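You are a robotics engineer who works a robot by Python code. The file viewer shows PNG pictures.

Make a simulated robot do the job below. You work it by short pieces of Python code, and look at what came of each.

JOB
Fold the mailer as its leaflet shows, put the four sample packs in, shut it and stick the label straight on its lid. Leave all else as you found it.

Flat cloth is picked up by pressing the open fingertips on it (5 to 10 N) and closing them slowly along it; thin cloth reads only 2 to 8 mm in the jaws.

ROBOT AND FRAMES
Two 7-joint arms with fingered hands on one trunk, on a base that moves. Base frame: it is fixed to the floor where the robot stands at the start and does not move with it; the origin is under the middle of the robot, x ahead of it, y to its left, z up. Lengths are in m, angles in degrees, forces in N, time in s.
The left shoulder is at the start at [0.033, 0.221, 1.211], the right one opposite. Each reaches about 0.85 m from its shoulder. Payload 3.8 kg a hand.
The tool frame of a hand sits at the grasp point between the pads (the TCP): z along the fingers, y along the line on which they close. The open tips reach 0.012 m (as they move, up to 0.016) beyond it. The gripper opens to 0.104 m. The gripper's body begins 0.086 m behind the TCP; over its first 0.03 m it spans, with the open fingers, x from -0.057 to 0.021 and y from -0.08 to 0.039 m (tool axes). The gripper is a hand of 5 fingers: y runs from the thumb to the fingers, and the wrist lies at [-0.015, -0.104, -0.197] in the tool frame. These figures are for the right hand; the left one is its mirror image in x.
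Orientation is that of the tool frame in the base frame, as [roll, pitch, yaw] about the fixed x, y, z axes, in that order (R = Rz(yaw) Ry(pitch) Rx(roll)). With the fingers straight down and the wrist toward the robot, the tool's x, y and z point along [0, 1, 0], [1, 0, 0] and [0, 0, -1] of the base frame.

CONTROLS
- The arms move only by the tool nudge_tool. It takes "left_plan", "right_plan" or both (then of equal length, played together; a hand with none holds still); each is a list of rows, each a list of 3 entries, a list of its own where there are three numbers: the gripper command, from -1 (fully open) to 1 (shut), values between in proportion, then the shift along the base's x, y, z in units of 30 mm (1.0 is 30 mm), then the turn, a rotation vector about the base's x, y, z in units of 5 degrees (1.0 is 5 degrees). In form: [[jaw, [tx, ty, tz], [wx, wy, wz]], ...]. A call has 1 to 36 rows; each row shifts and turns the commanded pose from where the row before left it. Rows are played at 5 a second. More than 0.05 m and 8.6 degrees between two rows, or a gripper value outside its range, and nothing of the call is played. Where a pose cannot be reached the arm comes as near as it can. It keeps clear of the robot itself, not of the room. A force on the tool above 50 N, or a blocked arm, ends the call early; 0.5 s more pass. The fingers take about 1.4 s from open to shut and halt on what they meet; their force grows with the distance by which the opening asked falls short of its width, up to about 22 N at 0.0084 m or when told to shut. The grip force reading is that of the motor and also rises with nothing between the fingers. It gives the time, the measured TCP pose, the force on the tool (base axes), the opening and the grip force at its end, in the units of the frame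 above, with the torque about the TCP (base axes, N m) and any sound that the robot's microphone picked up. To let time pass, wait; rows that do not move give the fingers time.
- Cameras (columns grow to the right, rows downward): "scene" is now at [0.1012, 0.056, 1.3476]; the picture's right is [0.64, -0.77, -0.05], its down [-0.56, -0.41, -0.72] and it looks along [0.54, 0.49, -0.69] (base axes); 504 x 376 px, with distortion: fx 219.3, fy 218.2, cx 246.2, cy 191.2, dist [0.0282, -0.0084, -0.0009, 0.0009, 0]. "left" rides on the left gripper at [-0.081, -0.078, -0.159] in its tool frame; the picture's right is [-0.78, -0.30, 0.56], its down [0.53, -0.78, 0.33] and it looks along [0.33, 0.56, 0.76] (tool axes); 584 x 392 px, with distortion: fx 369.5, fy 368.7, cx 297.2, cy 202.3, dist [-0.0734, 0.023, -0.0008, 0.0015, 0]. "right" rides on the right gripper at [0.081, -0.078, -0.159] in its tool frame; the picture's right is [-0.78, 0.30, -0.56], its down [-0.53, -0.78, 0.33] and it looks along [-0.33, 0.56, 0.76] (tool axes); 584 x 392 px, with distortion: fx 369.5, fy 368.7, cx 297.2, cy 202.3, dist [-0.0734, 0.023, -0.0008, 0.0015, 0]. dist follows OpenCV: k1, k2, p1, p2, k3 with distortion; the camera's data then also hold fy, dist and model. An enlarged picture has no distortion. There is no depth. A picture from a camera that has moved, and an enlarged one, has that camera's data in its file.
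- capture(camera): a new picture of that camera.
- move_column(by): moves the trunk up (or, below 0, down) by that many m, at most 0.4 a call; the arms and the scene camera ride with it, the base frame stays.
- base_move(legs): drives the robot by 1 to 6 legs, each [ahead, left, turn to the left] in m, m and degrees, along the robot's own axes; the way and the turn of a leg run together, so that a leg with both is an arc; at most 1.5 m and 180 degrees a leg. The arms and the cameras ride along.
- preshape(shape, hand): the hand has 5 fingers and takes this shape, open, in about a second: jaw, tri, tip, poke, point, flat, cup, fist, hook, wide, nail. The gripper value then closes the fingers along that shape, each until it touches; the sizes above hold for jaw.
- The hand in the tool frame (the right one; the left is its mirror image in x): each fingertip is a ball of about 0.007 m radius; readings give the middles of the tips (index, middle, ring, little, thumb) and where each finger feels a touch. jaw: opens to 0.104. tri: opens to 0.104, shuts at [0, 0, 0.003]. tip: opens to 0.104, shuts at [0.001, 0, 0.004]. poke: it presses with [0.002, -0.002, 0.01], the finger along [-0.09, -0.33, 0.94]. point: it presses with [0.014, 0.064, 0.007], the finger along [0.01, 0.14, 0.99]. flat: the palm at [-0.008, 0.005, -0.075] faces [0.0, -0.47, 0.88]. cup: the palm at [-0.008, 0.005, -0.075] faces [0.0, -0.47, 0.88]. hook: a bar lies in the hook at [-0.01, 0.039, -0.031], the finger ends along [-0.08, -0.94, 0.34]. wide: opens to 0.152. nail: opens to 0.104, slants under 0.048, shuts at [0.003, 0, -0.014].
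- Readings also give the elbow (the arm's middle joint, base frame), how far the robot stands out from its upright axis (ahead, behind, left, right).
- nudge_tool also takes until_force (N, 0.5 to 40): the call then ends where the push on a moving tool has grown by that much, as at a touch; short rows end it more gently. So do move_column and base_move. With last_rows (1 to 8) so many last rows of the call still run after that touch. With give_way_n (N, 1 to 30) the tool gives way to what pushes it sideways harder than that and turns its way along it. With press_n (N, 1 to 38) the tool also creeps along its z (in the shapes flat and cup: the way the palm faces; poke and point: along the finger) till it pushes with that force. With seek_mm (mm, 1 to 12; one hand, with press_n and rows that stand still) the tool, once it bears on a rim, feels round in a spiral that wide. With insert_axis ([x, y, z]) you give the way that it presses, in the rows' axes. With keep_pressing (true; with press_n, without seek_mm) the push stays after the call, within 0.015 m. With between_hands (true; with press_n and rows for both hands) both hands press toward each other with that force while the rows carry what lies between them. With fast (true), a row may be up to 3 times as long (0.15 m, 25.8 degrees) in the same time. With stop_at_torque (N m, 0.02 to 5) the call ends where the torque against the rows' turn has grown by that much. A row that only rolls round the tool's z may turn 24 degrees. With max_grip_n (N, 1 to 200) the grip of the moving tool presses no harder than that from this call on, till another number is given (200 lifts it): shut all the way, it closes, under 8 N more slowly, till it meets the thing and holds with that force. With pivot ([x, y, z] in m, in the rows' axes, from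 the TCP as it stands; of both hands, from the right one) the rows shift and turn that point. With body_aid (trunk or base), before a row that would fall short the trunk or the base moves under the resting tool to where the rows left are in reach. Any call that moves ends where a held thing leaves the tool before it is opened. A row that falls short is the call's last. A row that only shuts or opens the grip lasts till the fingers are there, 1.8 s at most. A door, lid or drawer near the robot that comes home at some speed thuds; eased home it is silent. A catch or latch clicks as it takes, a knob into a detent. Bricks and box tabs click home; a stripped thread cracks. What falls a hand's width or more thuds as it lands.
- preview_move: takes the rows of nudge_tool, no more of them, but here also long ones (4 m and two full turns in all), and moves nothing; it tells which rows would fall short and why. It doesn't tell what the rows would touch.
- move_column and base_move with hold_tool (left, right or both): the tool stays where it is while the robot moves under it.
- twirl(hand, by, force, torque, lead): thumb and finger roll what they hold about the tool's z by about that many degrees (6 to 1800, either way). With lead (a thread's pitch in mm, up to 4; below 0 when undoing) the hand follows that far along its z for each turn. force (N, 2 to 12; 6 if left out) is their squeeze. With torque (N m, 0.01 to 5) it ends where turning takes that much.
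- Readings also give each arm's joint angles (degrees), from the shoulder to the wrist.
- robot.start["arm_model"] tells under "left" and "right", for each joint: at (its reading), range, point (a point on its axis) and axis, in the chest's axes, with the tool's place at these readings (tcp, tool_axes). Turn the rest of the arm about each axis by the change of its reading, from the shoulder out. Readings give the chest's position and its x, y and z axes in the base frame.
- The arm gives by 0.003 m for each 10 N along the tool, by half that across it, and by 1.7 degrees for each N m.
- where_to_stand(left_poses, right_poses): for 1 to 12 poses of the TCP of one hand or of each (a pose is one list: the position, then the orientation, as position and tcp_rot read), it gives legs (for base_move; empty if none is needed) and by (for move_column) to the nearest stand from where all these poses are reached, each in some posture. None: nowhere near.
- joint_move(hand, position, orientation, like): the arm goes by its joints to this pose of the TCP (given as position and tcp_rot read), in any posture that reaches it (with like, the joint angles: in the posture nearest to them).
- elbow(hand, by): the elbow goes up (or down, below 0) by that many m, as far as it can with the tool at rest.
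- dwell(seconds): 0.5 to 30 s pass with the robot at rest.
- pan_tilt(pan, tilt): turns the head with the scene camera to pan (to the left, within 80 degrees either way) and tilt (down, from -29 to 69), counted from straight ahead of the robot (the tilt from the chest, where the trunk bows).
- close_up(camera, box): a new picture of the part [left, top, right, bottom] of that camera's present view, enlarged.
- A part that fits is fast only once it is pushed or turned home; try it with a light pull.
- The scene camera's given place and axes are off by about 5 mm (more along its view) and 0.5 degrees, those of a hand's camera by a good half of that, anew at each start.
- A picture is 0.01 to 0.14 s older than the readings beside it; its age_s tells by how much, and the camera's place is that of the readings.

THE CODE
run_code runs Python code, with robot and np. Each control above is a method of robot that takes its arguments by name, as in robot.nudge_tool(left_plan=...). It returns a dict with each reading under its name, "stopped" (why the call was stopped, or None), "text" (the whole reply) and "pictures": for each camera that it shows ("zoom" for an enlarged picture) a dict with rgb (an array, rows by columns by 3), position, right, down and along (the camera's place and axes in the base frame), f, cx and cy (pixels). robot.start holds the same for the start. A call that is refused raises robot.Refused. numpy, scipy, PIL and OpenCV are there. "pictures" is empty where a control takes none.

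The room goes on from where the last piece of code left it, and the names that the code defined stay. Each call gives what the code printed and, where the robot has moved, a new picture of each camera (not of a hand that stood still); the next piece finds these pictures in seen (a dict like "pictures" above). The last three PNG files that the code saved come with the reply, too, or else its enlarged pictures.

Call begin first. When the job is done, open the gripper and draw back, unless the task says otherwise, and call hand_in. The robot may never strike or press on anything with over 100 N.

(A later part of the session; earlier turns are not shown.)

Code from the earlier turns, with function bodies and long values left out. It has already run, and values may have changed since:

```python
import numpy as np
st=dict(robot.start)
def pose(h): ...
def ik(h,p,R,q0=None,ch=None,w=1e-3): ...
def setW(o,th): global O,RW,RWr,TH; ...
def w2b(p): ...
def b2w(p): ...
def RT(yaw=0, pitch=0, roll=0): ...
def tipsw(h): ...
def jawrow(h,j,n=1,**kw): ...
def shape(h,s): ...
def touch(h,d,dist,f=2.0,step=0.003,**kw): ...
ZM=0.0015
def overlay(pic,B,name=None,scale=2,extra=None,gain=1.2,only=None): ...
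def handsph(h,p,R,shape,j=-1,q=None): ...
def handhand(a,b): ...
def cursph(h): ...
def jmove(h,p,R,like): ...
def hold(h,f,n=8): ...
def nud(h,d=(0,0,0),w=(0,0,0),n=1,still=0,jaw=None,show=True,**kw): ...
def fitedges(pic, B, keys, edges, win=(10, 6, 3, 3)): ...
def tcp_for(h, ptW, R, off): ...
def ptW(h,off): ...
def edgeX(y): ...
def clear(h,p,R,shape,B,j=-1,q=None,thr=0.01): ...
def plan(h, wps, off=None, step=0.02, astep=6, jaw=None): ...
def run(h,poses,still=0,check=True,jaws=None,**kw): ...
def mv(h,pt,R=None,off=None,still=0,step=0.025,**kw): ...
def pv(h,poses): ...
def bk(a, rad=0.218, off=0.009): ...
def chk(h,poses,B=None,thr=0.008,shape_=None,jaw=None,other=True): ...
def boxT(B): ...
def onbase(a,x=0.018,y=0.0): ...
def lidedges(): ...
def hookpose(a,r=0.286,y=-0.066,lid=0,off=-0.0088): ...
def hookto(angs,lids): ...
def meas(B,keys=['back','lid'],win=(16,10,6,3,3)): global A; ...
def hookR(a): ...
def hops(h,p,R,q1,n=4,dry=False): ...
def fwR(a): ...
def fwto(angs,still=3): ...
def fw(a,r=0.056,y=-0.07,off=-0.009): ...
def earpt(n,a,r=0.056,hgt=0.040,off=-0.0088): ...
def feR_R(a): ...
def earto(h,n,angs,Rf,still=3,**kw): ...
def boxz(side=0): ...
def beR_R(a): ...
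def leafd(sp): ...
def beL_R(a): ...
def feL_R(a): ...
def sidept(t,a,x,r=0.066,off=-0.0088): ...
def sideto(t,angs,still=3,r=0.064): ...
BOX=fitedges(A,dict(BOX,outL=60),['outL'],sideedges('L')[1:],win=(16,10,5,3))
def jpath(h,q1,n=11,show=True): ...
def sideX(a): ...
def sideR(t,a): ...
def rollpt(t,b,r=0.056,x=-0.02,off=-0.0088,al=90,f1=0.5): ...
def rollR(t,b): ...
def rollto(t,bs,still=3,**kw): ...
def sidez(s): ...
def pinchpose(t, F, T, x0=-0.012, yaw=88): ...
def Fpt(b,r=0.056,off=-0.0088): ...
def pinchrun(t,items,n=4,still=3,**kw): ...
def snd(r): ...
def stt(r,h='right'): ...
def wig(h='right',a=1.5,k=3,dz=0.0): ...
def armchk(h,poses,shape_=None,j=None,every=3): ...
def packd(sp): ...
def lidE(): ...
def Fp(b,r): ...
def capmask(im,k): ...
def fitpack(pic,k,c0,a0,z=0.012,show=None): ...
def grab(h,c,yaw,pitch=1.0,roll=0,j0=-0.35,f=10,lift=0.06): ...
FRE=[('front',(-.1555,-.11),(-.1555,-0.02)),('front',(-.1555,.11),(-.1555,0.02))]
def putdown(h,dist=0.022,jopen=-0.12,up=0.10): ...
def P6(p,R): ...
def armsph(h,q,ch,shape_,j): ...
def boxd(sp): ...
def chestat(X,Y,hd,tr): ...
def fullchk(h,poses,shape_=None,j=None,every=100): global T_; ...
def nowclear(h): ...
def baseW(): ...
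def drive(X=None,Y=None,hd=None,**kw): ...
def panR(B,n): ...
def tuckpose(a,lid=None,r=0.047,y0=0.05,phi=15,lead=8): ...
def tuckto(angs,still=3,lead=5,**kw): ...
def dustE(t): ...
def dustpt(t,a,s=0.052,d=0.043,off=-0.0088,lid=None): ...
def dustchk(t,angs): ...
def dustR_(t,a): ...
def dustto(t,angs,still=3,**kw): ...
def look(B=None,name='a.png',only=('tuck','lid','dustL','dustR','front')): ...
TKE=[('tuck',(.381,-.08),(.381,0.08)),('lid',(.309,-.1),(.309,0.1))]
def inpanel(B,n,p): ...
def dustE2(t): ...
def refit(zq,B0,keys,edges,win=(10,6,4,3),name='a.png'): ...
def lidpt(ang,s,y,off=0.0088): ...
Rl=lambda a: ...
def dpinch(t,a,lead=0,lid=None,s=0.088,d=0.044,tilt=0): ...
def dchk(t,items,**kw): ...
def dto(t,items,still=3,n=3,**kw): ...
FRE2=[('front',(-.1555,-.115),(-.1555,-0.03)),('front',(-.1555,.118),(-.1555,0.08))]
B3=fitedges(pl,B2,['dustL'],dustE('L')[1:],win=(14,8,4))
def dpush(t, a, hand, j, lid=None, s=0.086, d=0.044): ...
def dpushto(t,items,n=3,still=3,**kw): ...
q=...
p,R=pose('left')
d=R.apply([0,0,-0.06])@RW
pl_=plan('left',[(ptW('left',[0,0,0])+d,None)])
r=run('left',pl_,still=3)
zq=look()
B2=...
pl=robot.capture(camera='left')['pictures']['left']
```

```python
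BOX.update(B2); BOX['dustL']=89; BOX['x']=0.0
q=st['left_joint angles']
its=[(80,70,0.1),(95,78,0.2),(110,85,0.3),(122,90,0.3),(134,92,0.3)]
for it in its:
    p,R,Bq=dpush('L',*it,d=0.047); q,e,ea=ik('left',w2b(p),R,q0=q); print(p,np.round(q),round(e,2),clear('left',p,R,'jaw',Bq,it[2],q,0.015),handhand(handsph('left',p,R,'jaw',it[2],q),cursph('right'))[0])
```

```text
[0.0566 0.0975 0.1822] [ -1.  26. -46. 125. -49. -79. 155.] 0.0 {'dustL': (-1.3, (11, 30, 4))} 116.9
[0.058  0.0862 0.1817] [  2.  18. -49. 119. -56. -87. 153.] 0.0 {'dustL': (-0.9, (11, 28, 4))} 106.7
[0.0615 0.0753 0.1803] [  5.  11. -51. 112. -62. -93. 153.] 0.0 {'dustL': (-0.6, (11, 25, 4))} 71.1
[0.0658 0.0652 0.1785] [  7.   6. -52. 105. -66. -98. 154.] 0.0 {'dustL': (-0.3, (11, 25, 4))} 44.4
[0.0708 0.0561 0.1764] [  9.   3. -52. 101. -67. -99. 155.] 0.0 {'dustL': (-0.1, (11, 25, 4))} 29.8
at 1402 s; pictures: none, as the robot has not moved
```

```python
r=dpushto('L',its[:1],n=5,still=0,d=0.047); r=dpushto('L',its[1:],still=5,d=0.047)
zq=look(dict(BOX,dustL=134),name='b.png')
r=dpushto('L',[(115,86,0.3),(95,76,0.2),(80,70,0.1)],still=1,d=0.047)
p,R=pose('left'); d=R.apply([0,0,-0.06])@RW
r=run('left',plan('left',[(ptW('left',[0,0,0])+d,None),((-0.01,0.2,0.2),None)]),still=3)
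zq=look(); B2=refit(zq,dict(BOX,dustL=95),['x','y','yaw','lid','dustL'],dustE2('R')+FRE2+TKE[:1]+dustE('L')+[('outR',(-.075,-.2015),(-0.04,-.2015))],win=(12,8,4,3))
```

```text
left W [0.056 0.097 0.183] F [-0.5 -0.   0.6] idx [0.0715 0.1234 0.1829] th [0.0486 0.0672 0.185 ] touch [] 
   q [-0.8, 25.9, -46.6, 124.7, -48.9, -79.4, 154.1]
  open 0.0465 grip 0.0 F [-0.5 -0.   0.6] W [0.056 0.097 0.183] []
   other F [ 1.0287 -1.4532 19.1   ] [-0.0247 -0.0506  0.014 ]
left W [0.0708 0.0569 0.1751] F [-0.6  1.6  0.4] idx [0.0751 0.0819 0.1794] th [0.0738 0.0307 0.1742] touch [[0.0795, 0.0771, 0.1783], [0.0747, 0.0791, 0.1605], None, None, None] 
    left_mean force: [-1.06, 1.95, 0.44]
   q [8.5, 2.9, -52.5, 101.1, -67.0, -98.8, 154.6]
  open 0.0362 grip 0.0 F [-0.6  1.6  0.4] W [0.0708 0.0569 0.1751] []
   other F [ 0.7022 -1.1476 19.6   ] [-0.0246 -0.0505  0.014 ]
left W [0.0574 0.0982 0.1826] F [-0.5 -1.3 -0.6] idx [0.0726 0.125  0.183 ] th [0.0509 0.0681 0.1851] touch [] 
   q [-0.9, 25.6, -46.5, 124.5, -49.0, -79.3, 154.4]
  open 0.0443 grip 0.1 F [-0.5 -1.3 -0.6] W [0.0574 0.0982 0.1826] []
   other F [ 0.4639 -1.5984 19.6   ] [-0.0247 -0.0505  0.014 ]
left W [-0.0112  0.1982  0.2002] F [ 0.5 -0.6  0.2] idx [0.004  0.225  0.2006] th [-0.0178  0.1681  0.2027] touch [] 
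    left_mean force: [-0.21, 0.14, 0.17]
   q [-25.4, 45.9, -29.0, 142.9, -46.4, -73.2, 162.0]
{'x': 0.0013, 'y': -0.0048, 'yaw': 0.1516, 'lid': -23.5352, 'dustL': 96.7297} n 121 med 0.26
at 1411 s; pictures: scene, left, b.png, a.png
```

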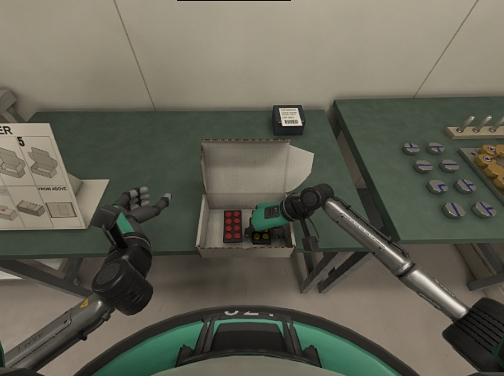

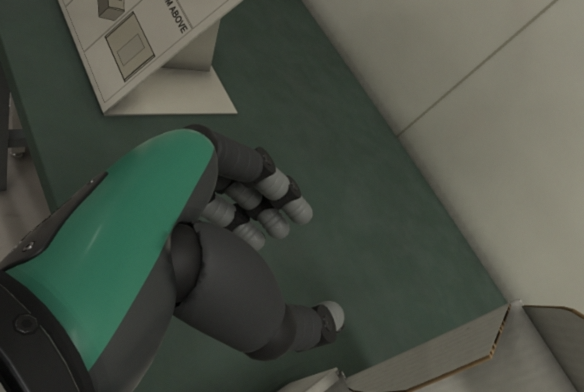

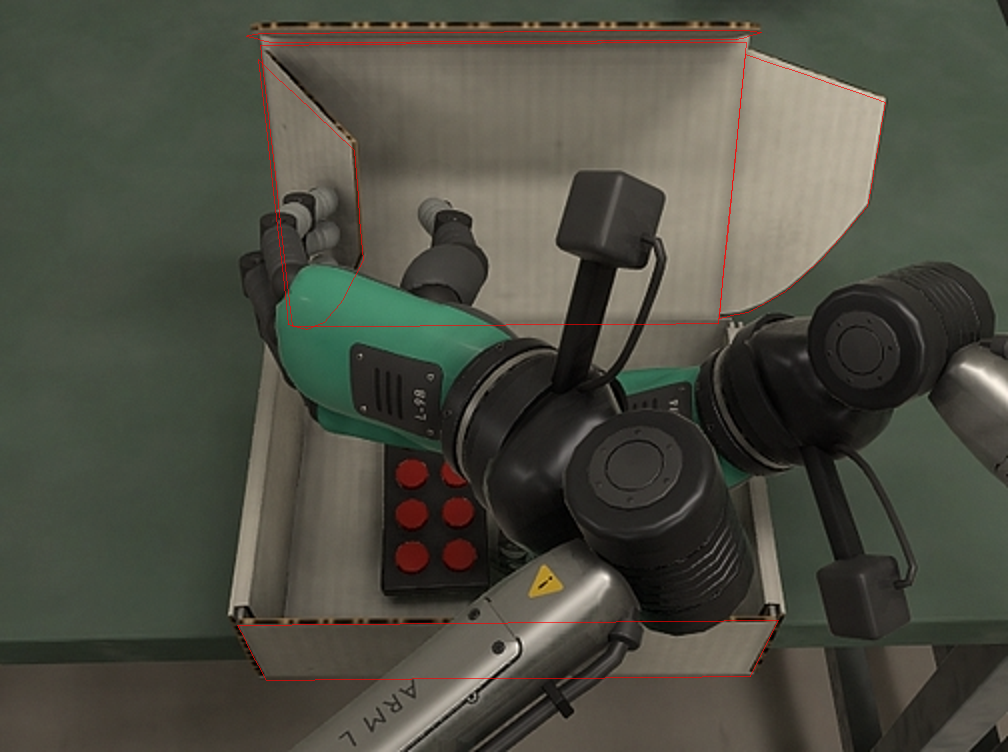

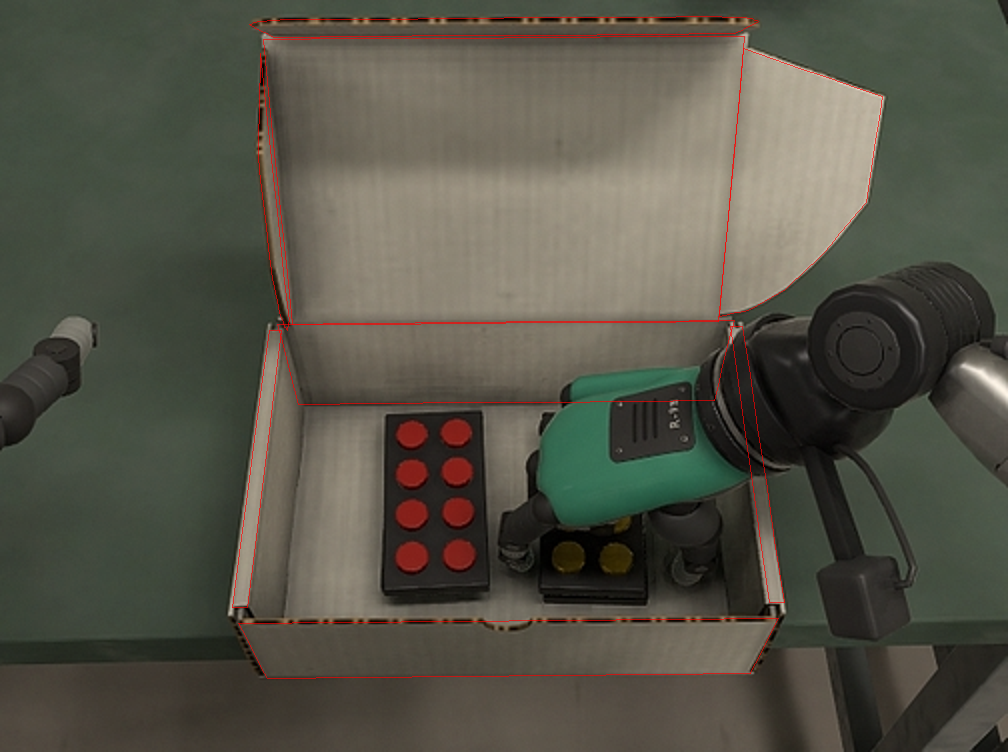

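```python
BOX.update(B2); BOX['y']=-0.004
r=nud('right',(0,0,0.05),n=3,still=0)
pr_=plan('right',[((-0.028,-0.052,0.115),RT(84,2)),((-0.01,-0.24,0.15),RT(65,15))]); chk('right',pr_,thr=0.015); r=run('right',pr_,still=0)
ph=np.array([-0.02,0.22,0.135]); Rh=RT(-75,3)
q,e,ea=ik('left',w2b(ph),Rh,q0=[-5,45,-5,118,80,-78,-52]); print(np.round(q),e); m=jpath('left',q)
```

```text
right W [-0.026  -0.0517  0.0549] F [-0.3  0.4  0. ] idx [-0.023  -0.0075  0.0509] th [-0.0295 -0.0964  0.0524] touch [] 
chk 14 {'inR': (13.2, (0, -45, 2), 0), 'strR': (14.8, (0, -45, 2), 1)} other hand (175.0, [-11.0, 28.0, -79.0], [-0.0, -31.0, 3.0], 3)
right W [-0.011  -0.2418  0.1498] F [-0.3 -0.  -0.2] idx [ 0.0075 -0.2021  0.1572] th [-0.0295 -0.2802  0.1359] touch [] 
   q [-13.2, 50.1, 6.5, 116.4, 91.7, -64.3, -56.6]
[ -4.  47.  -1. 117.  80. -78. -54.] 8.909717730857816e-05
0.0 [-0.0098  0.1997  0.2001] leaf 0.241 box 0.089 minz 0.155 other 0.357
0.1 [-0.0074  0.2072  0.1551] leaf 0.222 box 0.082 minz 0.124 other 0.363
0.2 [-0.0121  0.2148  0.1175] leaf 0.209 box 0.065 minz 0.096 other 0.355
0.3 [-0.0216  0.2214  0.0891] leaf 0.199 box 0.069 minz 0.074 other 0.337
0.4 [-0.0329  0.2265  0.071 ] leaf 0.191 box 0.080 minz 0.056 other 0.329
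0.5 [-0.043  0.23   0.063] leaf 0.189 box 0.090 minz 0.046 other 0.332
0.6 [-0.0496  0.2319  0.0638] leaf 0.194 box 0.094 minz 0.044 other 0.346
0.7 [-0.051   0.2321  0.0721] leaf 0.205 box 0.085 minz 0.051 other 0.371
0.8 [-0.0463  0.2303  0.0867] leaf 0.215 box 0.077 minz 0.067 other 0.381
0.9 [-0.0357  0.2263  0.1073] leaf 0.208 box 0.070 minz 0.091 other 0.377
1.0 [-0.02   0.22   0.135] leaf 0.197 box 0.077 minz 0.123 other 0.365
min leaf/box/z/other [0.189 0.065 0.044 0.329]
at 1416 s; pictures: scene, right
```

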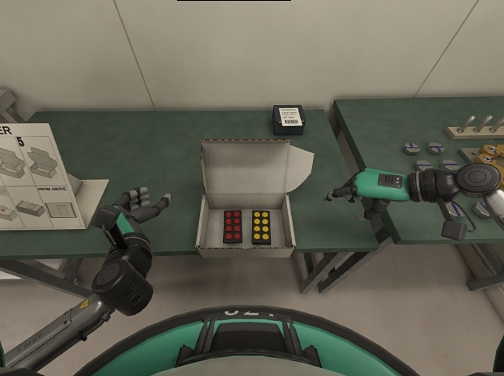

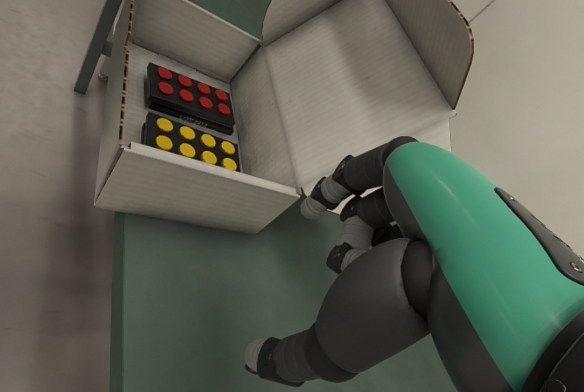

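```python
ph=np.array([0.0,0.23,0.17]); Rh=RT(-70,12)
q,e,ea=ik('left',w2b(ph),Rh,q0=[-5,45,-5,118,80,-78,-52]); m=jpath('left',q,show=False)
r=jmove('left',ph,Rh,q); r=shape('left','tip'); r=jawrow('left',-0.43)
zp=boxz(0); cr=fitpack(zp,'red',(0.009,0.034),0,z=0.033); cy=fitpack(zp,'yellow',(0.006,-0.05),0,z=0.033)
LH=RT(-86,0.0); pL=np.array([-0.028,cr[1]+0.002,0.0])
pl_=plan('left',[((-0.03,0.16,0.125),RT(-82,3)),(pL+[0,0,0.115],LH),(pL+[0,0,0.05],LH)]); chk('left',pl_+[(pL+[0,0,0.014],LH)],thr=0.025); pv('left',pl_)
```

```text
min leaf/box/z/other [0.181 0.07  0.052 0.341]
left W [0.     0.2316 0.1708] q [-5.1, 45.3, 6.7, 115.1, 87.8, -76.3, -55.0] None
red n 8 c [0.0081 0.0333] ang 2.4 scale 0.989 rms 0.08
yellow n 8 c [ 0.0064 -0.0486] ang -2.4 scale 0.988 rms 0.07
chk 17 {'outL': (24.8, (0, -45, 2), 9), 'strL': (22.9, (0, -45, 2), 9), 'inL': (21.6, (0, -45, 2), 13), 'base': (0.4, (-6, 44, 3), 16), 'table': (3.4, (-6, 44, 3), 16)} other hand (184.3, [-6.0, 40.0, -16.0], [6.0, 44.0, 3.0], 11)
16 every row is in reach
at 1424 s; pictures: scene, left, 1265_zoom.png
```

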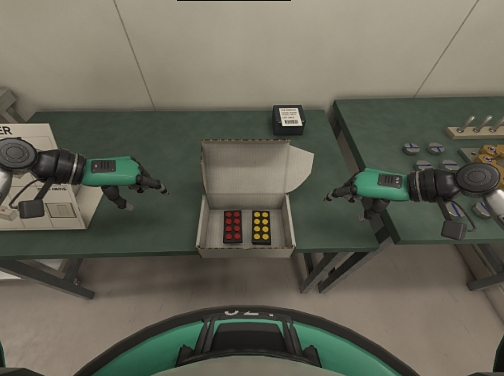

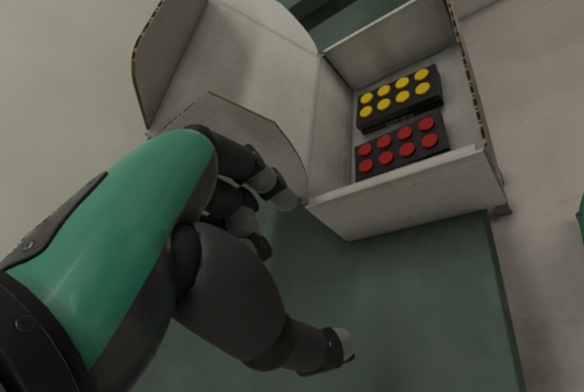

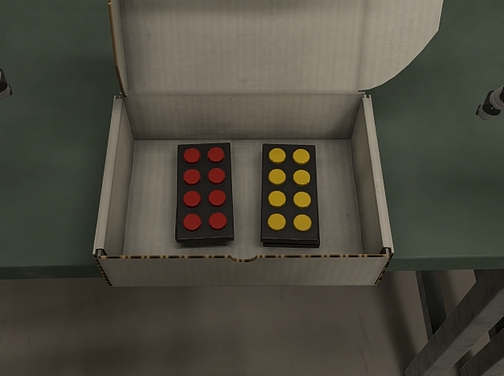

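```python
r=run('left',pl_,still=2); t_=tipsw('left'); print(t_[[0,4]])
dp=np.degrees(np.arctan2(t_[4,2]-t_[0,2],0.09)); print(dp)
LH=RT(-86,float(dp)); e=np.array([0,-0.0075-t_[0,1],0]); pL2=pL+e
r=mv('left',pL2+[0,0,0.022],LH,still=1,step=0.012); print(tipsw('left')[[0,4]])
r=touch('left',(0,0,-1),0.016,f=3); r=hold('left',20)
r=shape('right','jaw'); r=jawrow('right',0.1)
zq=look(); B2=refit(zq,dict(BOX),['x','y','yaw','lid','dustR'],dustE2('R')+FRE+TKE[:1]+[('outR',(-.075,-.2015),(0.06,-.2015)),('tuck',(.32,.107),(.36,.107))],win=(8,4,3))
```

```text
left W [-0.0293  0.0352  0.0511] F [-0.3 -0.1  0.3] idx [-0.0264 -0.0094  0.0473] th [-0.0311  0.0803  0.0476] touch [] 
    left_mean force: [0.44, -0.05, 0.06]
   q [12.8, 28.2, -35.3, 107.6, 56.7, -72.9, -48.4]
[[-0.0264 -0.0094  0.0473]
 [-0.0311  0.0803  0.0476]]
0.2209736867453611
left W [-0.0276  0.0373  0.0207] F [0.8 0.2 0.2] idx [-0.0247 -0.0073  0.0169] th [-0.0295  0.0824  0.0172] touch [] 
   q [12.0, 27.6, -36.1, 102.9, 56.8, -69.6, -52.1]
[[-0.0247 -0.0073  0.0169]
 [-0.0295  0.0824  0.0172]]
touch stopped in row 5 (left hand): the force on the tool changed by as much as was asked; the commanded pose now lies on the row's line, as far along as the tool got W [-0.028   0.0372  0.015 ] F [0.0362 0.8238 2.1   ] tips [-0.0251 -0.0065  0.0093]
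hold None [-0.0271  0.0353  0.0137] F [-2.6089  1.4012 19.5   ] [[-0.0033, 0.0465, 0.0111], None, None, None, [-0.0035, -0.0518, 0.0098]] [[0.0001, 0.0432, 0.0045], [0.0089, -0.0035, -0.0501], [0.0251, -0.0073, -0.0577], [0.0354, -0.0078, -0.0649], [-0.0002, -0.0458, 0.0031]]
{'x': 0.0012, 'y': -0.0047, 'yaw': -0.1727, 'lid': -23.4836, 'dustR': -2.8092} n 136 med 0.26
at 1436 s; pictures: scene, right, left, a.png
```

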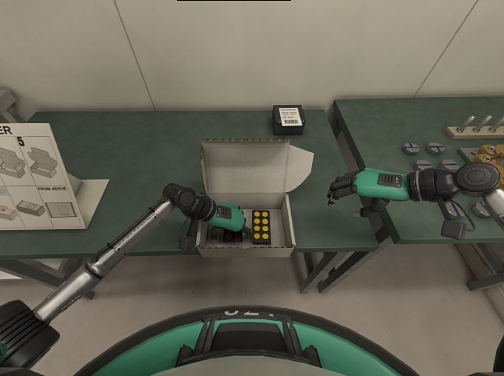

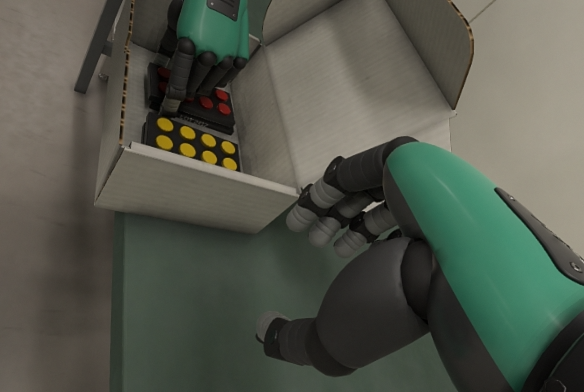

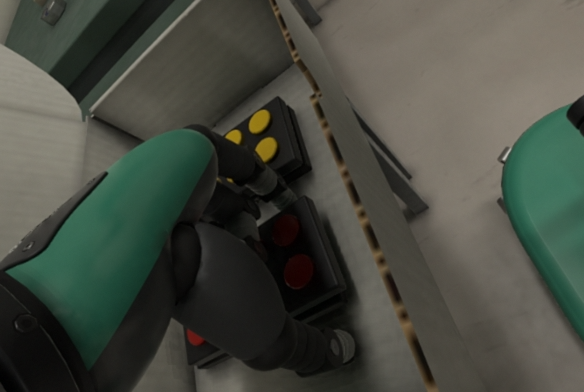

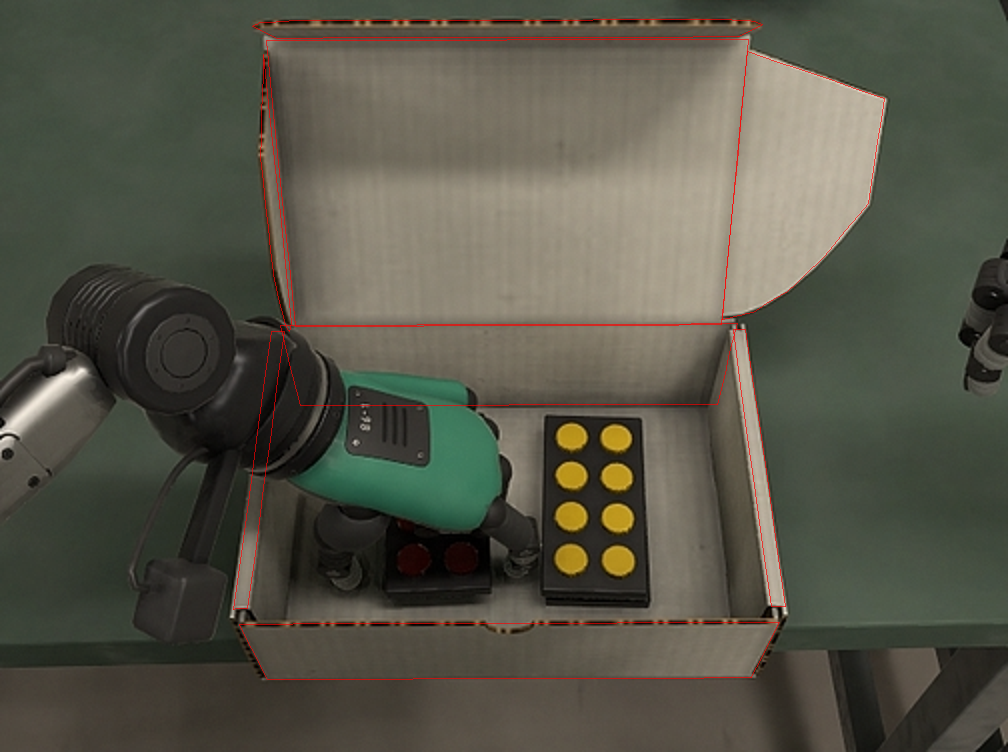

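```python
BOX.update(B2); BOX.update(y=-0.004,dustR=0,x=0.0005)
p,R,Bq=dpinch('R',0,4); zt=R.apply([0,0,1])@RW; pre=p-0.06*zt; pre2=pre+[-0.04,-0.02,0.0]
q,e,ea=ik('right',w2b(pre2),R,q0=[-13,32,12,102,-96,-52,-40]); print(np.round(q),e)
q,e,ea=ik('right',w2b(pre2),R,q0=[-13,32,12,102,96,-52,40]); print(np.round(q),e); m=jpath('right',q,show=False)
if m[1]>0.025 and m[2]>0.04:
    r=jmove('right',pre2,R,q); r=mv('right',pre,R,still=1,step=0.015)
    pr=robot.capture(camera='right')['pictures']['right']; overlay(pr,BOX,'a.png',only=['tuck','lid','dustL','dustR'],gain=1.3)
    dchk('R',[(6,10,None),(20,20,-23),(45,18,-21),(72,5,-21),(86,-3,-22)])
```

```text
[  46.   75.  -84.   92. -164.  -34.  -27.] 0.005509233062119563
[ -5.  30.   9.  92. 102. -60.  28.] 0.0006937404016578756
min leaf/box/z/other [0.677 0.048 0.103 0.207]
right W [ 0.0731 -0.244   0.1624] q [-4.9, 29.9, 9.2, 91.6, 102.7, -60.2, 27.8] None
right W [ 0.111  -0.2226  0.1609] F [0.1 0.2 0.4] idx [ 0.1415 -0.2211  0.1539] th [ 0.0836 -0.2166  0.1742] touch [] 
   q [3.3, 28.5, 3.7, 86.3, 99.5, -58.5, 29.1]
6 [ 0.111 -0.163  0.162] [ -5.  21.   1. 103.  75. -44.  48.] 0.0 leaf 0.616 {} hh 188.5
20 [ 0.1   -0.16   0.167] [-15.  -6.   6. 121.  27. -43.  62.] 0.0 leaf 0.611 {} hh 181.7
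45 [ 0.081 -0.15   0.174] [-25. -23.  -6. 125. -28. -30.  90.] 0.0 leaf 0.599 {} hh 160.1
72 [ 0.07  -0.132  0.179] [-27. -23. -18. 121. -74. -39. 129.] 0.0 leaf 0.553 {} hh 124.1
86 [ 0.07  -0.121  0.18 ] [-24. -23. -23. 117. -84. -48. 137.] 0.0 leaf 0.522 {} hh 105.3
at 1439 s; pictures: scene, right, a.png
```

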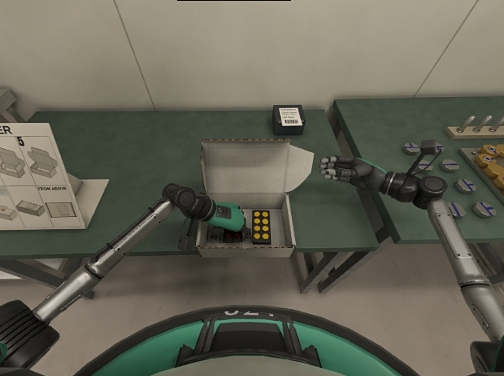

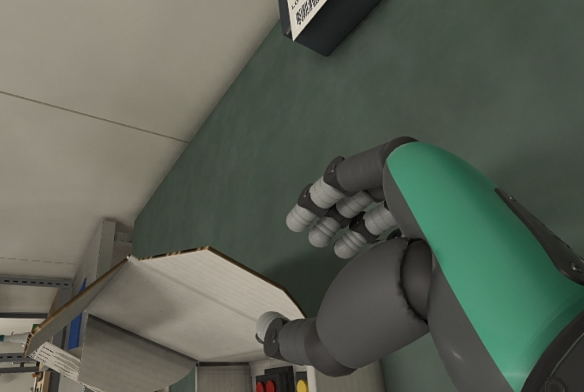

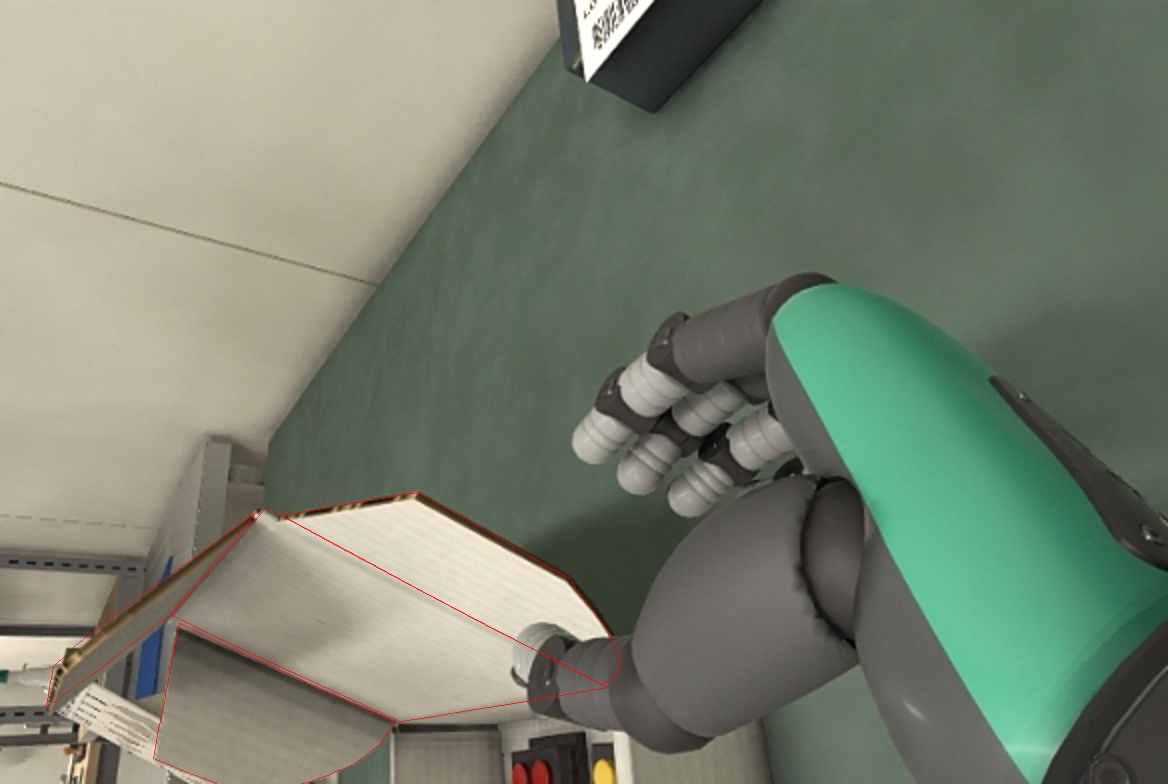

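```python
p,R,Bq=dpinch('R',0,4); r=mv('right',p,R,still=1,step=0.012)
r=nud('right',jaw=1.0,n=1,still=3,show=False,max_grip_n=22); stt(r,'right')
r=dto('R',[(8,14,-23),(20,20,-23)],s=0.0855); r=dto('R',[(32,20,-22),(45,18,-21)],s=0.084)
r=dto('R',[(58,12,-21),(72,6,-21),(84,0,-21)],s=0.083)
zq=look(dict(BOX,dustR=84,lid=-21))
```

```text
right W [ 0.1154 -0.1648  0.1606] F [ 0.1 -0.1 -0.8] idx [ 0.146  -0.1635  0.1539] th [ 0.0879 -0.1587  0.1736] touch [] 
   q [3.5, 24.8, -1.4, 90.3, 93.8, -52.7, 32.7]
  open 0.0 grip 21.9 F [ 0.5 -0.2 -0.4] W [ 0.1167 -0.1646  0.1594] []
right W [ 0.0978 -0.1608  0.1682] F [ 2.  -2.6  3.4] idx [ 0.1042 -0.1595  0.1704] th [ 0.0927 -0.1536  0.1702] touch [[0.1005, -0.1581, 0.1727], [0.0939, -0.158, 0.1576], [0.0869, -0.1618, 0.1423], None, [0.0969, -0.1561, 0.1685]] 
    right_mean force: [1.68, -1.75, 2.62]
   q [-15.9, 7.6, -0.7, 120.6, 22.3, -37.0, 79.9]
  open 0.0 grip 22.1 F [ 2.  -2.6  3.4] W [ 0.0978 -0.1608  0.1682] []
   T [-0.0008 -0.0728  0.08  ] other F [-1.6712  1.7485 19.7   ] [-0.0267  0.0355  0.0139]
right W [ 0.0795 -0.1492  0.1736] F [ 1.5 -3.   8.9] idx [ 0.0859 -0.1499  0.176 ] th [ 0.0773 -0.1404  0.1742] touch [[0.0829, -0.1475, 0.178], [0.0764, -0.1467, 0.1598], [0.0682, -0.1505, 0.1475], None, [0.0799, -0.1445, 0.174]] 
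    right_mean force: [1.8, -2.78, 9.58]
   q [-17.2, 12.7, -20.8, 125.1, -41.1, -48.6, 134.8]
  open 0.0 grip 22.0 F [ 1.5 -3.   8.9] W [ 0.0795 -0.1492  0.1736] []
   T [ 0.0013 -0.136   0.09  ] other F [-1.9095  1.2977 18.3   ] [-0.0268  0.0353  0.0138]
right W [ 0.065  -0.1235  0.1766] F [-1.3 -3.3 14. ] idx [ 0.0709 -0.1254  0.1805] th [ 0.0674 -0.1136  0.1768] touch [[0.0701, -0.1212, 0.1813], [0.0646, -0.1208, 0.165], [0.0546, -0.1222, 0.1507], None, [0.0669, -0.1183, 0.1771]] 
    right_mean force: [-0.55, -3.57, 14.06]
   q [-6.6, 7.3, -38.9, 115.6, -66.4, -78.5, 149.2]
  open 0.0 grip 22.3 F [-1.3 -3.3 14. ] W [ 0.065  -0.1235  0.1766] []
   T [-0.0161 -0.0891 -0.04  ] other F [ 0.1655  2.6632 20.3   ] [-0.0271  0.035   0.0138]
at 1451 s; pictures: scene, right, a.png
```

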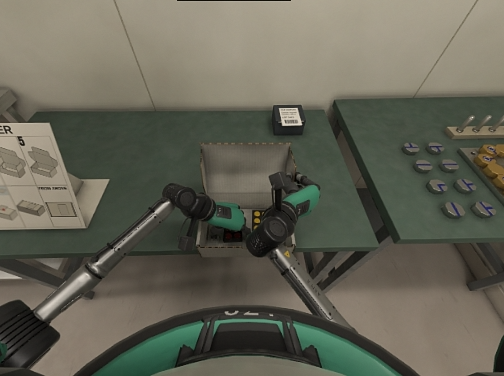

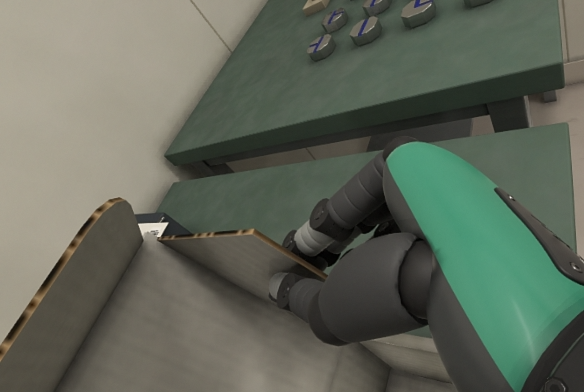

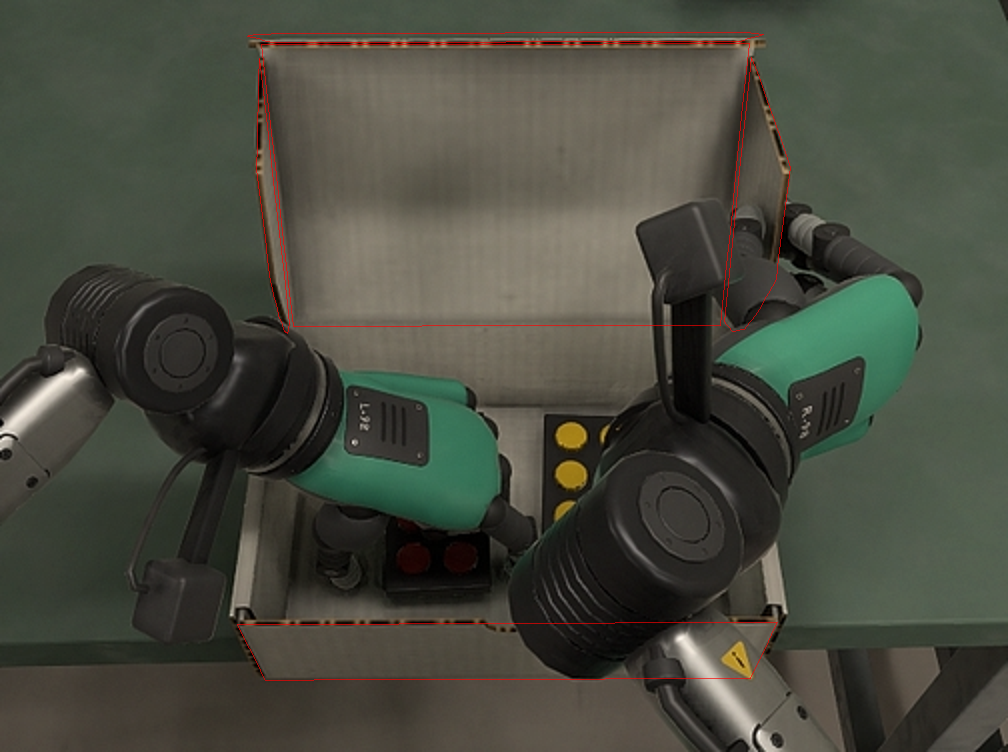

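```python
BOX['lid']=-21; q=st['right_joint angles']
its=[(82,80,0.7),(95,80,0.4),(110,85,0.3),(122,90,0.3),(133,92,0.3)]
for it in its:
    p,R,Bq=dpush('R',*it,d=0.047); q,e,ea=ik('right',w2b(p),R,q0=q); print(p,np.round(q),round(e,2),clear('right',p,R,'jaw',Bq,it[2],q,0.015),handhand(handsph('right',p,R,'jaw',it[2],q),cursph('left'))[0])
r=nud('right',(0,0,0.003),n=1,still=1,show=False)
r=dpushto('R',its[:1],n=3,still=1,d=0.046); r=dpushto('R',its[1:],still=7,d=0.047)
zq=look(dict(BOX,dustR=133),name='b.png')
r=dpushto('R',[(115,86,0.3),(95,76,0.2),(80,70,0.1)],still=1,d=0.047)
p,R=pose('right'); d=R.apply([0,0,-0.06])@RW
r=run('right',plan('right',[(ptW('right',[0,0,0])+d,None),((0.0,-0.2,0.2),None)]),still=3)
zq=look(); B2=refit(zq,dict(BOX,dustR=95,lid=-22),['x','y','yaw','lid','dustL','dustR'],dustE('R')+FRE+TKE[:1]+dustE('L')+[('outR',(-.075,-.2015),(0.06,-.2015)),('tuck',(.32,.107),(.36,.107)),('tuck',(.32,-.107),(.36,-.107))],win=(10,6,4,3))
```

```text
[ 0.063  -0.1179  0.1794] [ -8.  10. -39. 119. -63. -76. 147.] 0.0 {'dustR': (-1.3, (-11, 15, 4))} 111.8
[ 0.0595 -0.0997  0.1809] [ -7.   7. -41. 117. -65. -77. 148.] 0.0 {'dustR': (-1.0, (-11, 23, 4))} 96.9
[ 0.0613 -0.0841  0.1802] [ -4.   2. -43. 111. -71. -82. 149.] 0.0 {'dustR': (-0.6, (-11, 25, 4))} 65.3
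[ 0.0657 -0.0739  0.1784] [ -2.  -3. -44. 105. -75. -87. 150.] 0.0 {'dustR': (-0.3, (-11, 25, 4))} 39.1
[ 0.0703 -0.0656  0.1766] [  0.  -5. -45. 101. -77. -89. 151.] 0.0 {'dustR': (-0.1, (-11, 25, 4))} 25.4
right W [ 0.0645 -0.1158  0.1752] F [ 0.2 -0.4 -0.7] idx [ 0.0713 -0.134   0.1768] th [ 0.0653 -0.0993  0.1746] touch [None, None, [0.0552, -0.1265, 0.1492], None, None] 
   q [-6.5, 10.5, -39.8, 117.8, -62.3, -77.3, 147.9]
  open 0.0226 grip 0.1 F [ 0.2 -0.4 -0.7] W [ 0.0645 -0.1158  0.1752] []
   other F [-2.2102  2.7432 21.3   ] [-0.0258  0.0351  0.0139]
right W [ 0.0702 -0.0668  0.1749] F [ 0.  -2.3  1.2] idx [ 0.0755 -0.0923  0.1797] th [ 0.0724 -0.0409  0.1738] touch [[0.0782, -0.0865, 0.1784], [0.073, -0.0862, 0.1636], None, None, None] 
    right_mean force: [0.84, -2.68, 0.75]
   q [3.4, -1.6, -47.9, 100.9, -73.0, -92.5, 152.5]
  open 0.0384 grip 0.1 F [ 0.  -2.3  1.2] W [ 0.0702 -0.0668  0.1749] []
   other F [-1.4899  2.0076 20.1   ] [-0.0256  0.0354  0.0139]
right W [ 0.0569 -0.1044  0.1832] F [-1.1  0.2 -1. ] idx [ 0.0736 -0.1312  0.1833] th [ 0.0497 -0.0735  0.1862] touch [] 
   q [-6.2, 19.9, -41.4, 124.2, -52.3, -73.0, 149.7]
  open 0.0448 grip 0.0 F [-1.1  0.2 -1. ] W [ 0.0569 -0.1044  0.1832] []
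   other F [-3.0389  1.0074 20.5   ] [-0.0257  0.0345  0.0141]
right W [-0.0007 -0.2009  0.1996] F [ 0.8 -0.2 -0.5] idx [ 0.0161 -0.2276  0.1997] th [-0.0079 -0.1699  0.2026] touch [] 
    right_mean force: [-0.29, 0.21, -0.33]
   q [-25.0, 39.7, -27.5, 140.8, -46.9, -68.8, 157.2]
{'x': 0.0009, 'y': -0.0044, 'yaw': -0.1179, 'lid': -22.1329, 'dustL': 96.6726, 'dustR': 89.5759} n 156 med 0.29
at 1461 s; pictures: scene, right, b.png, a.png
```

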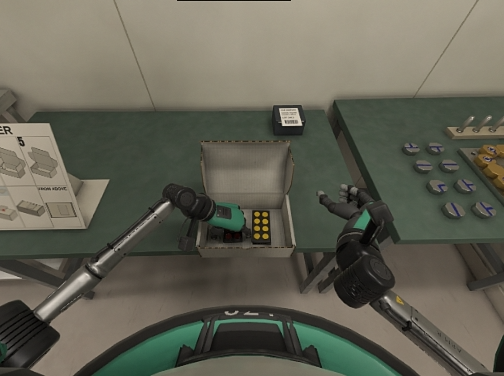

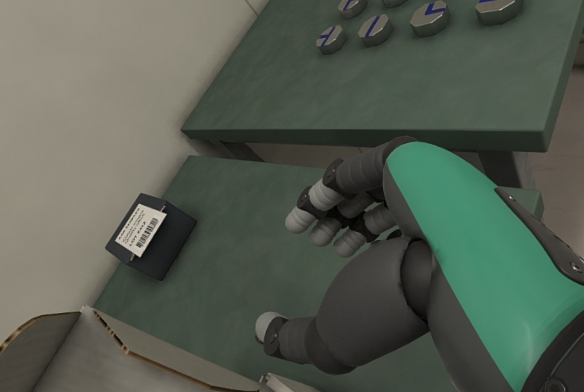

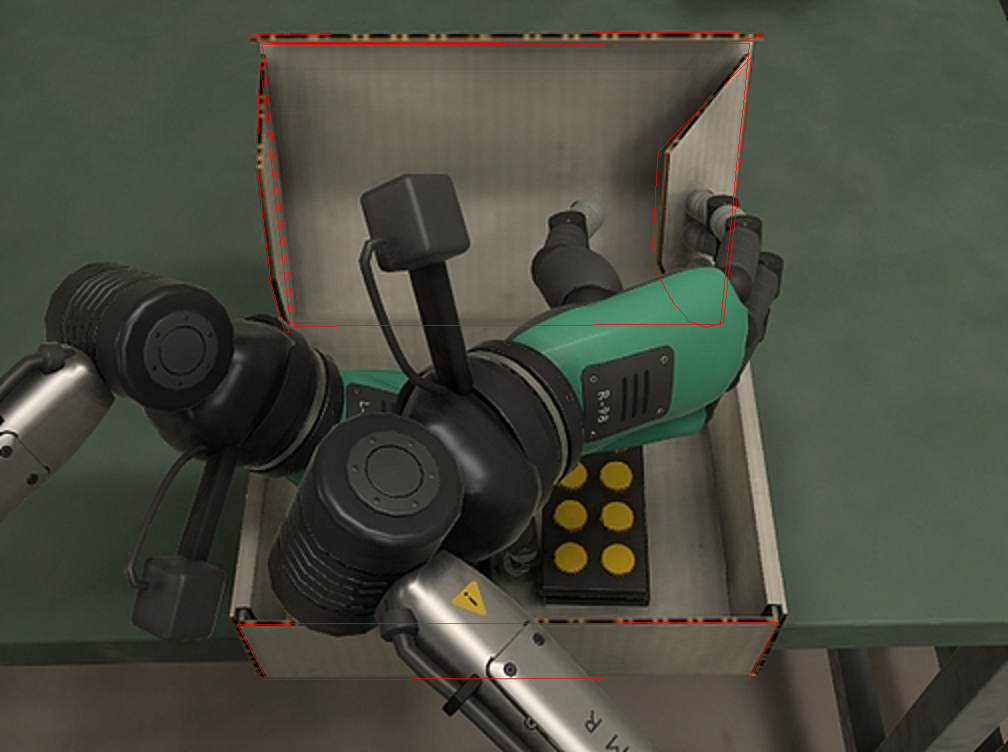

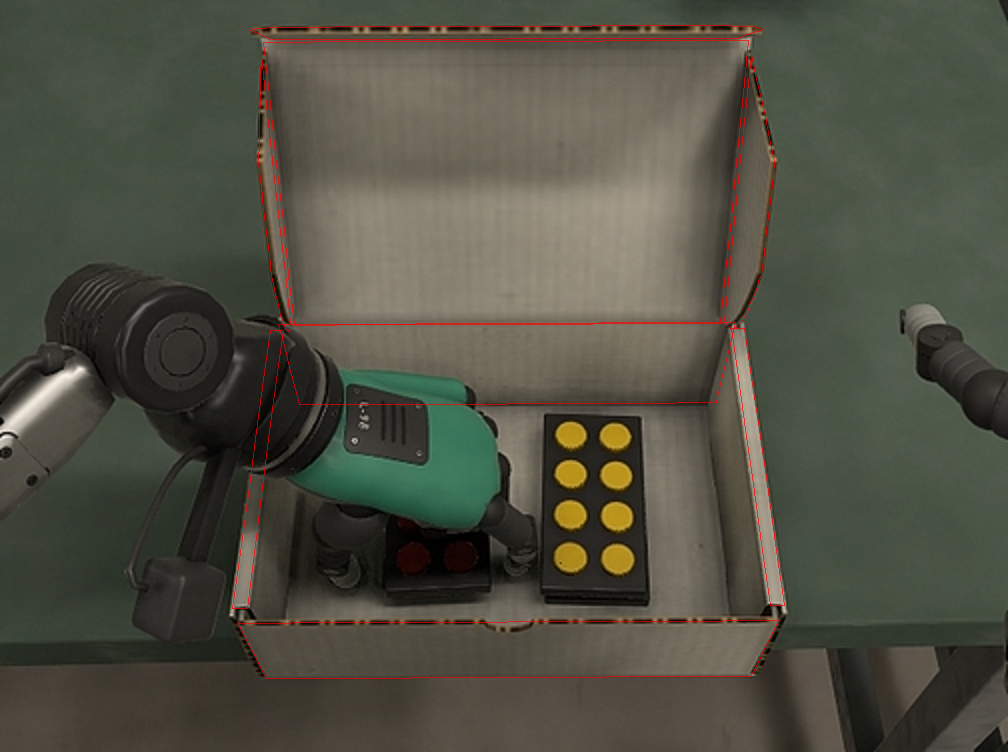

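```python
BOX.update(B2); q=st['right_joint angles']
its=[(80,70,0.1),(95,78,0.2),(110,84,0.3),(125,88,0.3),(140,89,0.3)]
for it in its[-2:]:
    p,R,Bq=dpush('R',*it,d=0.048); q,e,ea=ik('right',w2b(p),R,q0=q); print(p,np.round(q),round(e,2),clear('right',p,R,'jaw',Bq,it[2],q,0.015),handhand(handsph('right',p,R,'jaw',it[2],q),cursph('left'))[0])
p,R,_=dpush('R',*its[0],d=0.048); r=mv('right',p+R.apply([0,0,-0.06])@RW,R)
r=dpushto('R',its[:1],n=5,still=0,d=0.048); r=dpushto('R',its[1:],still=6,d=0.048)
r=dpushto('R',[(115,86,0.3),(95,76,0.2),(80,70,0.1)],still=1,d=0.048)
p,R=pose('right'); d=R.apply([0,0,-0.06])@RW
r=run('right',plan('right',[(ptW('right',[0,0,0])+d,None),((0.0,-0.2,0.2),None)]),still=3)
ALLE=dustE('R')+FRE+TKE[:1]+dustE('L')+[('outR',(-.075,-.2015),(0.06,-.2015)),('tuck',(.32,.107),(.36,.107)),('tuck',(.32,-.107),(.36,-.107))]
zq=look(); B2=refit(zq,dict(BOX,dustR=95,lid=-23),['x','y','yaw','lid','dustL','dustR'],ALLE,win=(10,6,4,3))
```

```text
[ 0.0674 -0.0715  0.1789] [  1.   1. -46. 106. -70. -88. 150.] 0.0 {'dustR': (-0.3, (-11, 25, 4))} 45.8
[ 0.0739 -0.0605  0.1762] [  2.  -2. -47. 103. -72. -89. 151.] 0.0 {'dustR': (-0.0, (-11, 25, 4))} 32.4
right W [ 0.008  -0.1264  0.2055] F [ 1.4 -1.   0.3] idx [ 0.0246 -0.1533  0.2055] th [ 0.0009 -0.0954  0.2084] touch [] 
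   q [-15.2, 24.9, -40.5, 136.0, -54.3, -75.7, 147.7]
right W [ 0.0577 -0.1069  0.1816] F [-0.3 -0.3  0.4] idx [ 0.0746 -0.1336  0.1815] th [ 0.0504 -0.0759  0.1845] touch [] 
   q [-6.8, 19.3, -40.2, 124.7, -51.0, -72.6, 147.4]
  open 0.0451 grip 0.2 F [-0.3 -0.3  0.4] W [ 0.0577 -0.1069  0.1816] []
   other F [-0.8578  2.0284 20.    ] [-0.0259  0.0343  0.0141]
right W [ 0.0732 -0.0613  0.1778] F [-1.4 -1.7  0.2] idx [ 0.0808 -0.0861  0.1819] th [ 0.0762 -0.0351  0.1771] touch [[0.0845, -0.0806, 0.1802], [0.0779, -0.0838, 0.16], None, None, None] 
    right_mean force: [-0.27, -2.32, 0.77]
   q [2.9, -1.1, -47.4, 102.8, -70.8, -90.2, 151.1]
  open 0.0353 grip 0.1 F [-1.4 -1.7  0.2] W [ 0.0732 -0.0613  0.1778] []
   other F [-1.9949  1.0101 19.3   ] [-0.026   0.0342  0.0141]
right W [ 0.0575 -0.1056  0.1842] F [ 0.1 -0.   0.4] idx [ 0.0728 -0.132   0.1845] th [ 0.0502 -0.0756  0.188 ] touch [] 
   q [-7.0, 18.5, -40.0, 124.6, -51.7, -72.5, 147.1]
  open 0.0462 grip 0.1 F [ 0.1 -0.   0.4] W [ 0.0575 -0.1056  0.1842] []
   other F [-0.9794  0.917  18.7   ] [-0.026   0.0343  0.0141]
right W [ 0.0002 -0.2013  0.1991] F [0.1 0.1 0.2] idx [ 0.0155 -0.2278  0.1995] th [-0.007  -0.1713  0.2028] touch [] 
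    right_mean force: [0.04, -0.27, 0.05]
   q [-24.5, 39.1, -27.2, 140.8, -45.4, -69.3, 155.3]
{'x': 0.001, 'y': -0.0045, 'yaw': -0.0236, 'lid': -25.0417, 'dustL': 96.6606, 'dustR': 96.9955} n 154 med 0.26
at 1472 s; pictures: scene, a.png
```

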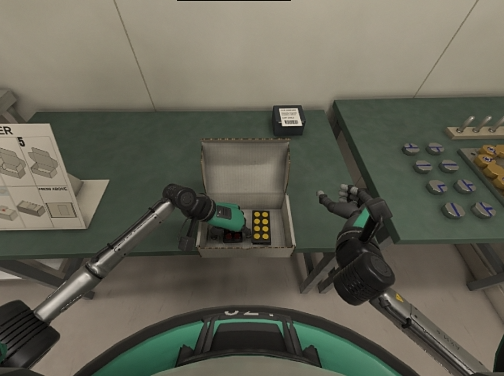

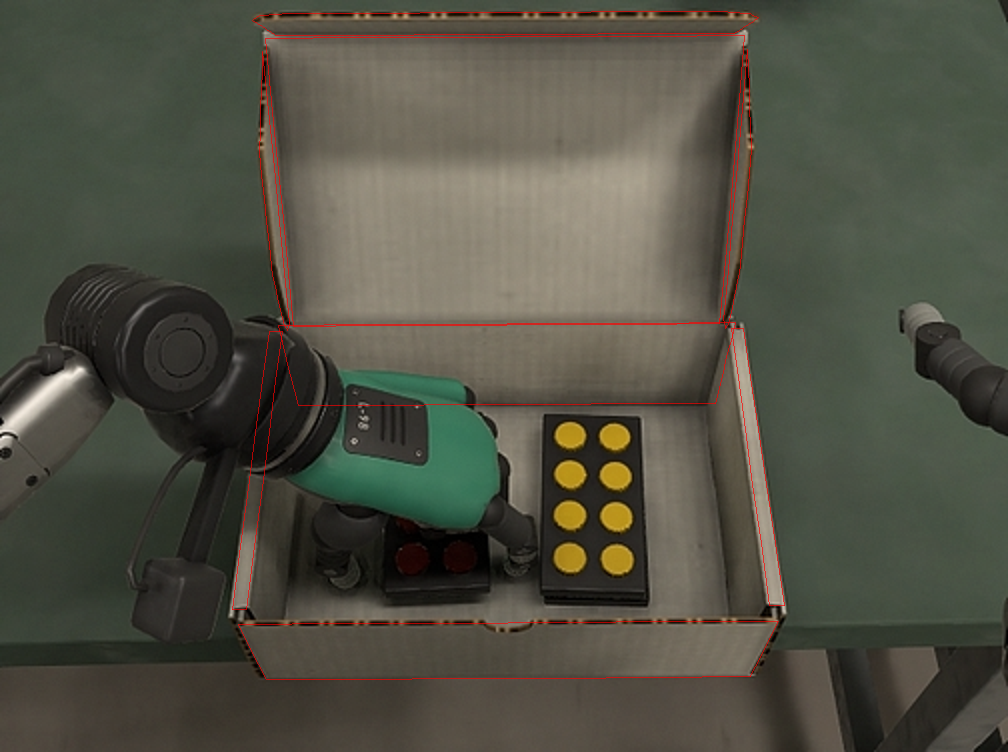

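```python
BOX.update(B2); BOX['y']=-0.004
r=nud('left',(0,0,0.05),n=3,still=0)
pl_=plan('left',[((-0.03,0.037,0.115),RT(-84,2)),((-0.025,0.25,0.135),RT(-80,8))]); chk('left',pl_,thr=0.02); r=run('left',pl_,still=0)
r=drive(-0.45,-0.003)
ph=np.array([-0.02,-0.2,0.27]); Rh=RT(10,0)
for q0 in ([5,35,-10,115,20,-85,15],[10,50,-20,115,35,-75,20]):
    q,e,ea=ik('right',w2b(ph),Rh,q0=q0); print(np.round(q),e); m=jpath('right',q,show=False)
```

```text
left W [-0.0281  0.0369  0.0529] F [ 0.1  0.1 -0.6] idx [-0.0252 -0.0077  0.0491] th [-0.0311  0.0817  0.0496] touch [] 
chk 15 {} other hand (160.6, [11.0, 28.0, -79.0], [0.0, -31.0, 3.0], 3)
left W [-0.0242  0.2513  0.1372] F [-1.1  0.9  1.2] idx [-0.0165  0.2072  0.1396] th [-0.0321  0.2946  0.1277] touch [] 
   q [-6.8, 50.5, 3.4, 111.3, 92.0, -78.4, -66.5]
drive None [-0.4554 -0.0027 -0.55  ] L [-0.0965  0.2502  0.1365] R [-0.0712 -0.2001  0.1961] []
[  20.   29.  -10.  131.   31. -102.   19.] 0.0007246589256161192
min leaf/box/z/other [0.63  0.102 0.153 0.363]
[ 25.  45. -18. 131.  41. -93.  31.] 0.0008106747736419166
min leaf/box/z/other [0.629 0.098 0.152 0.36 ]
at 1478 s; pictures: scene, right, left
```

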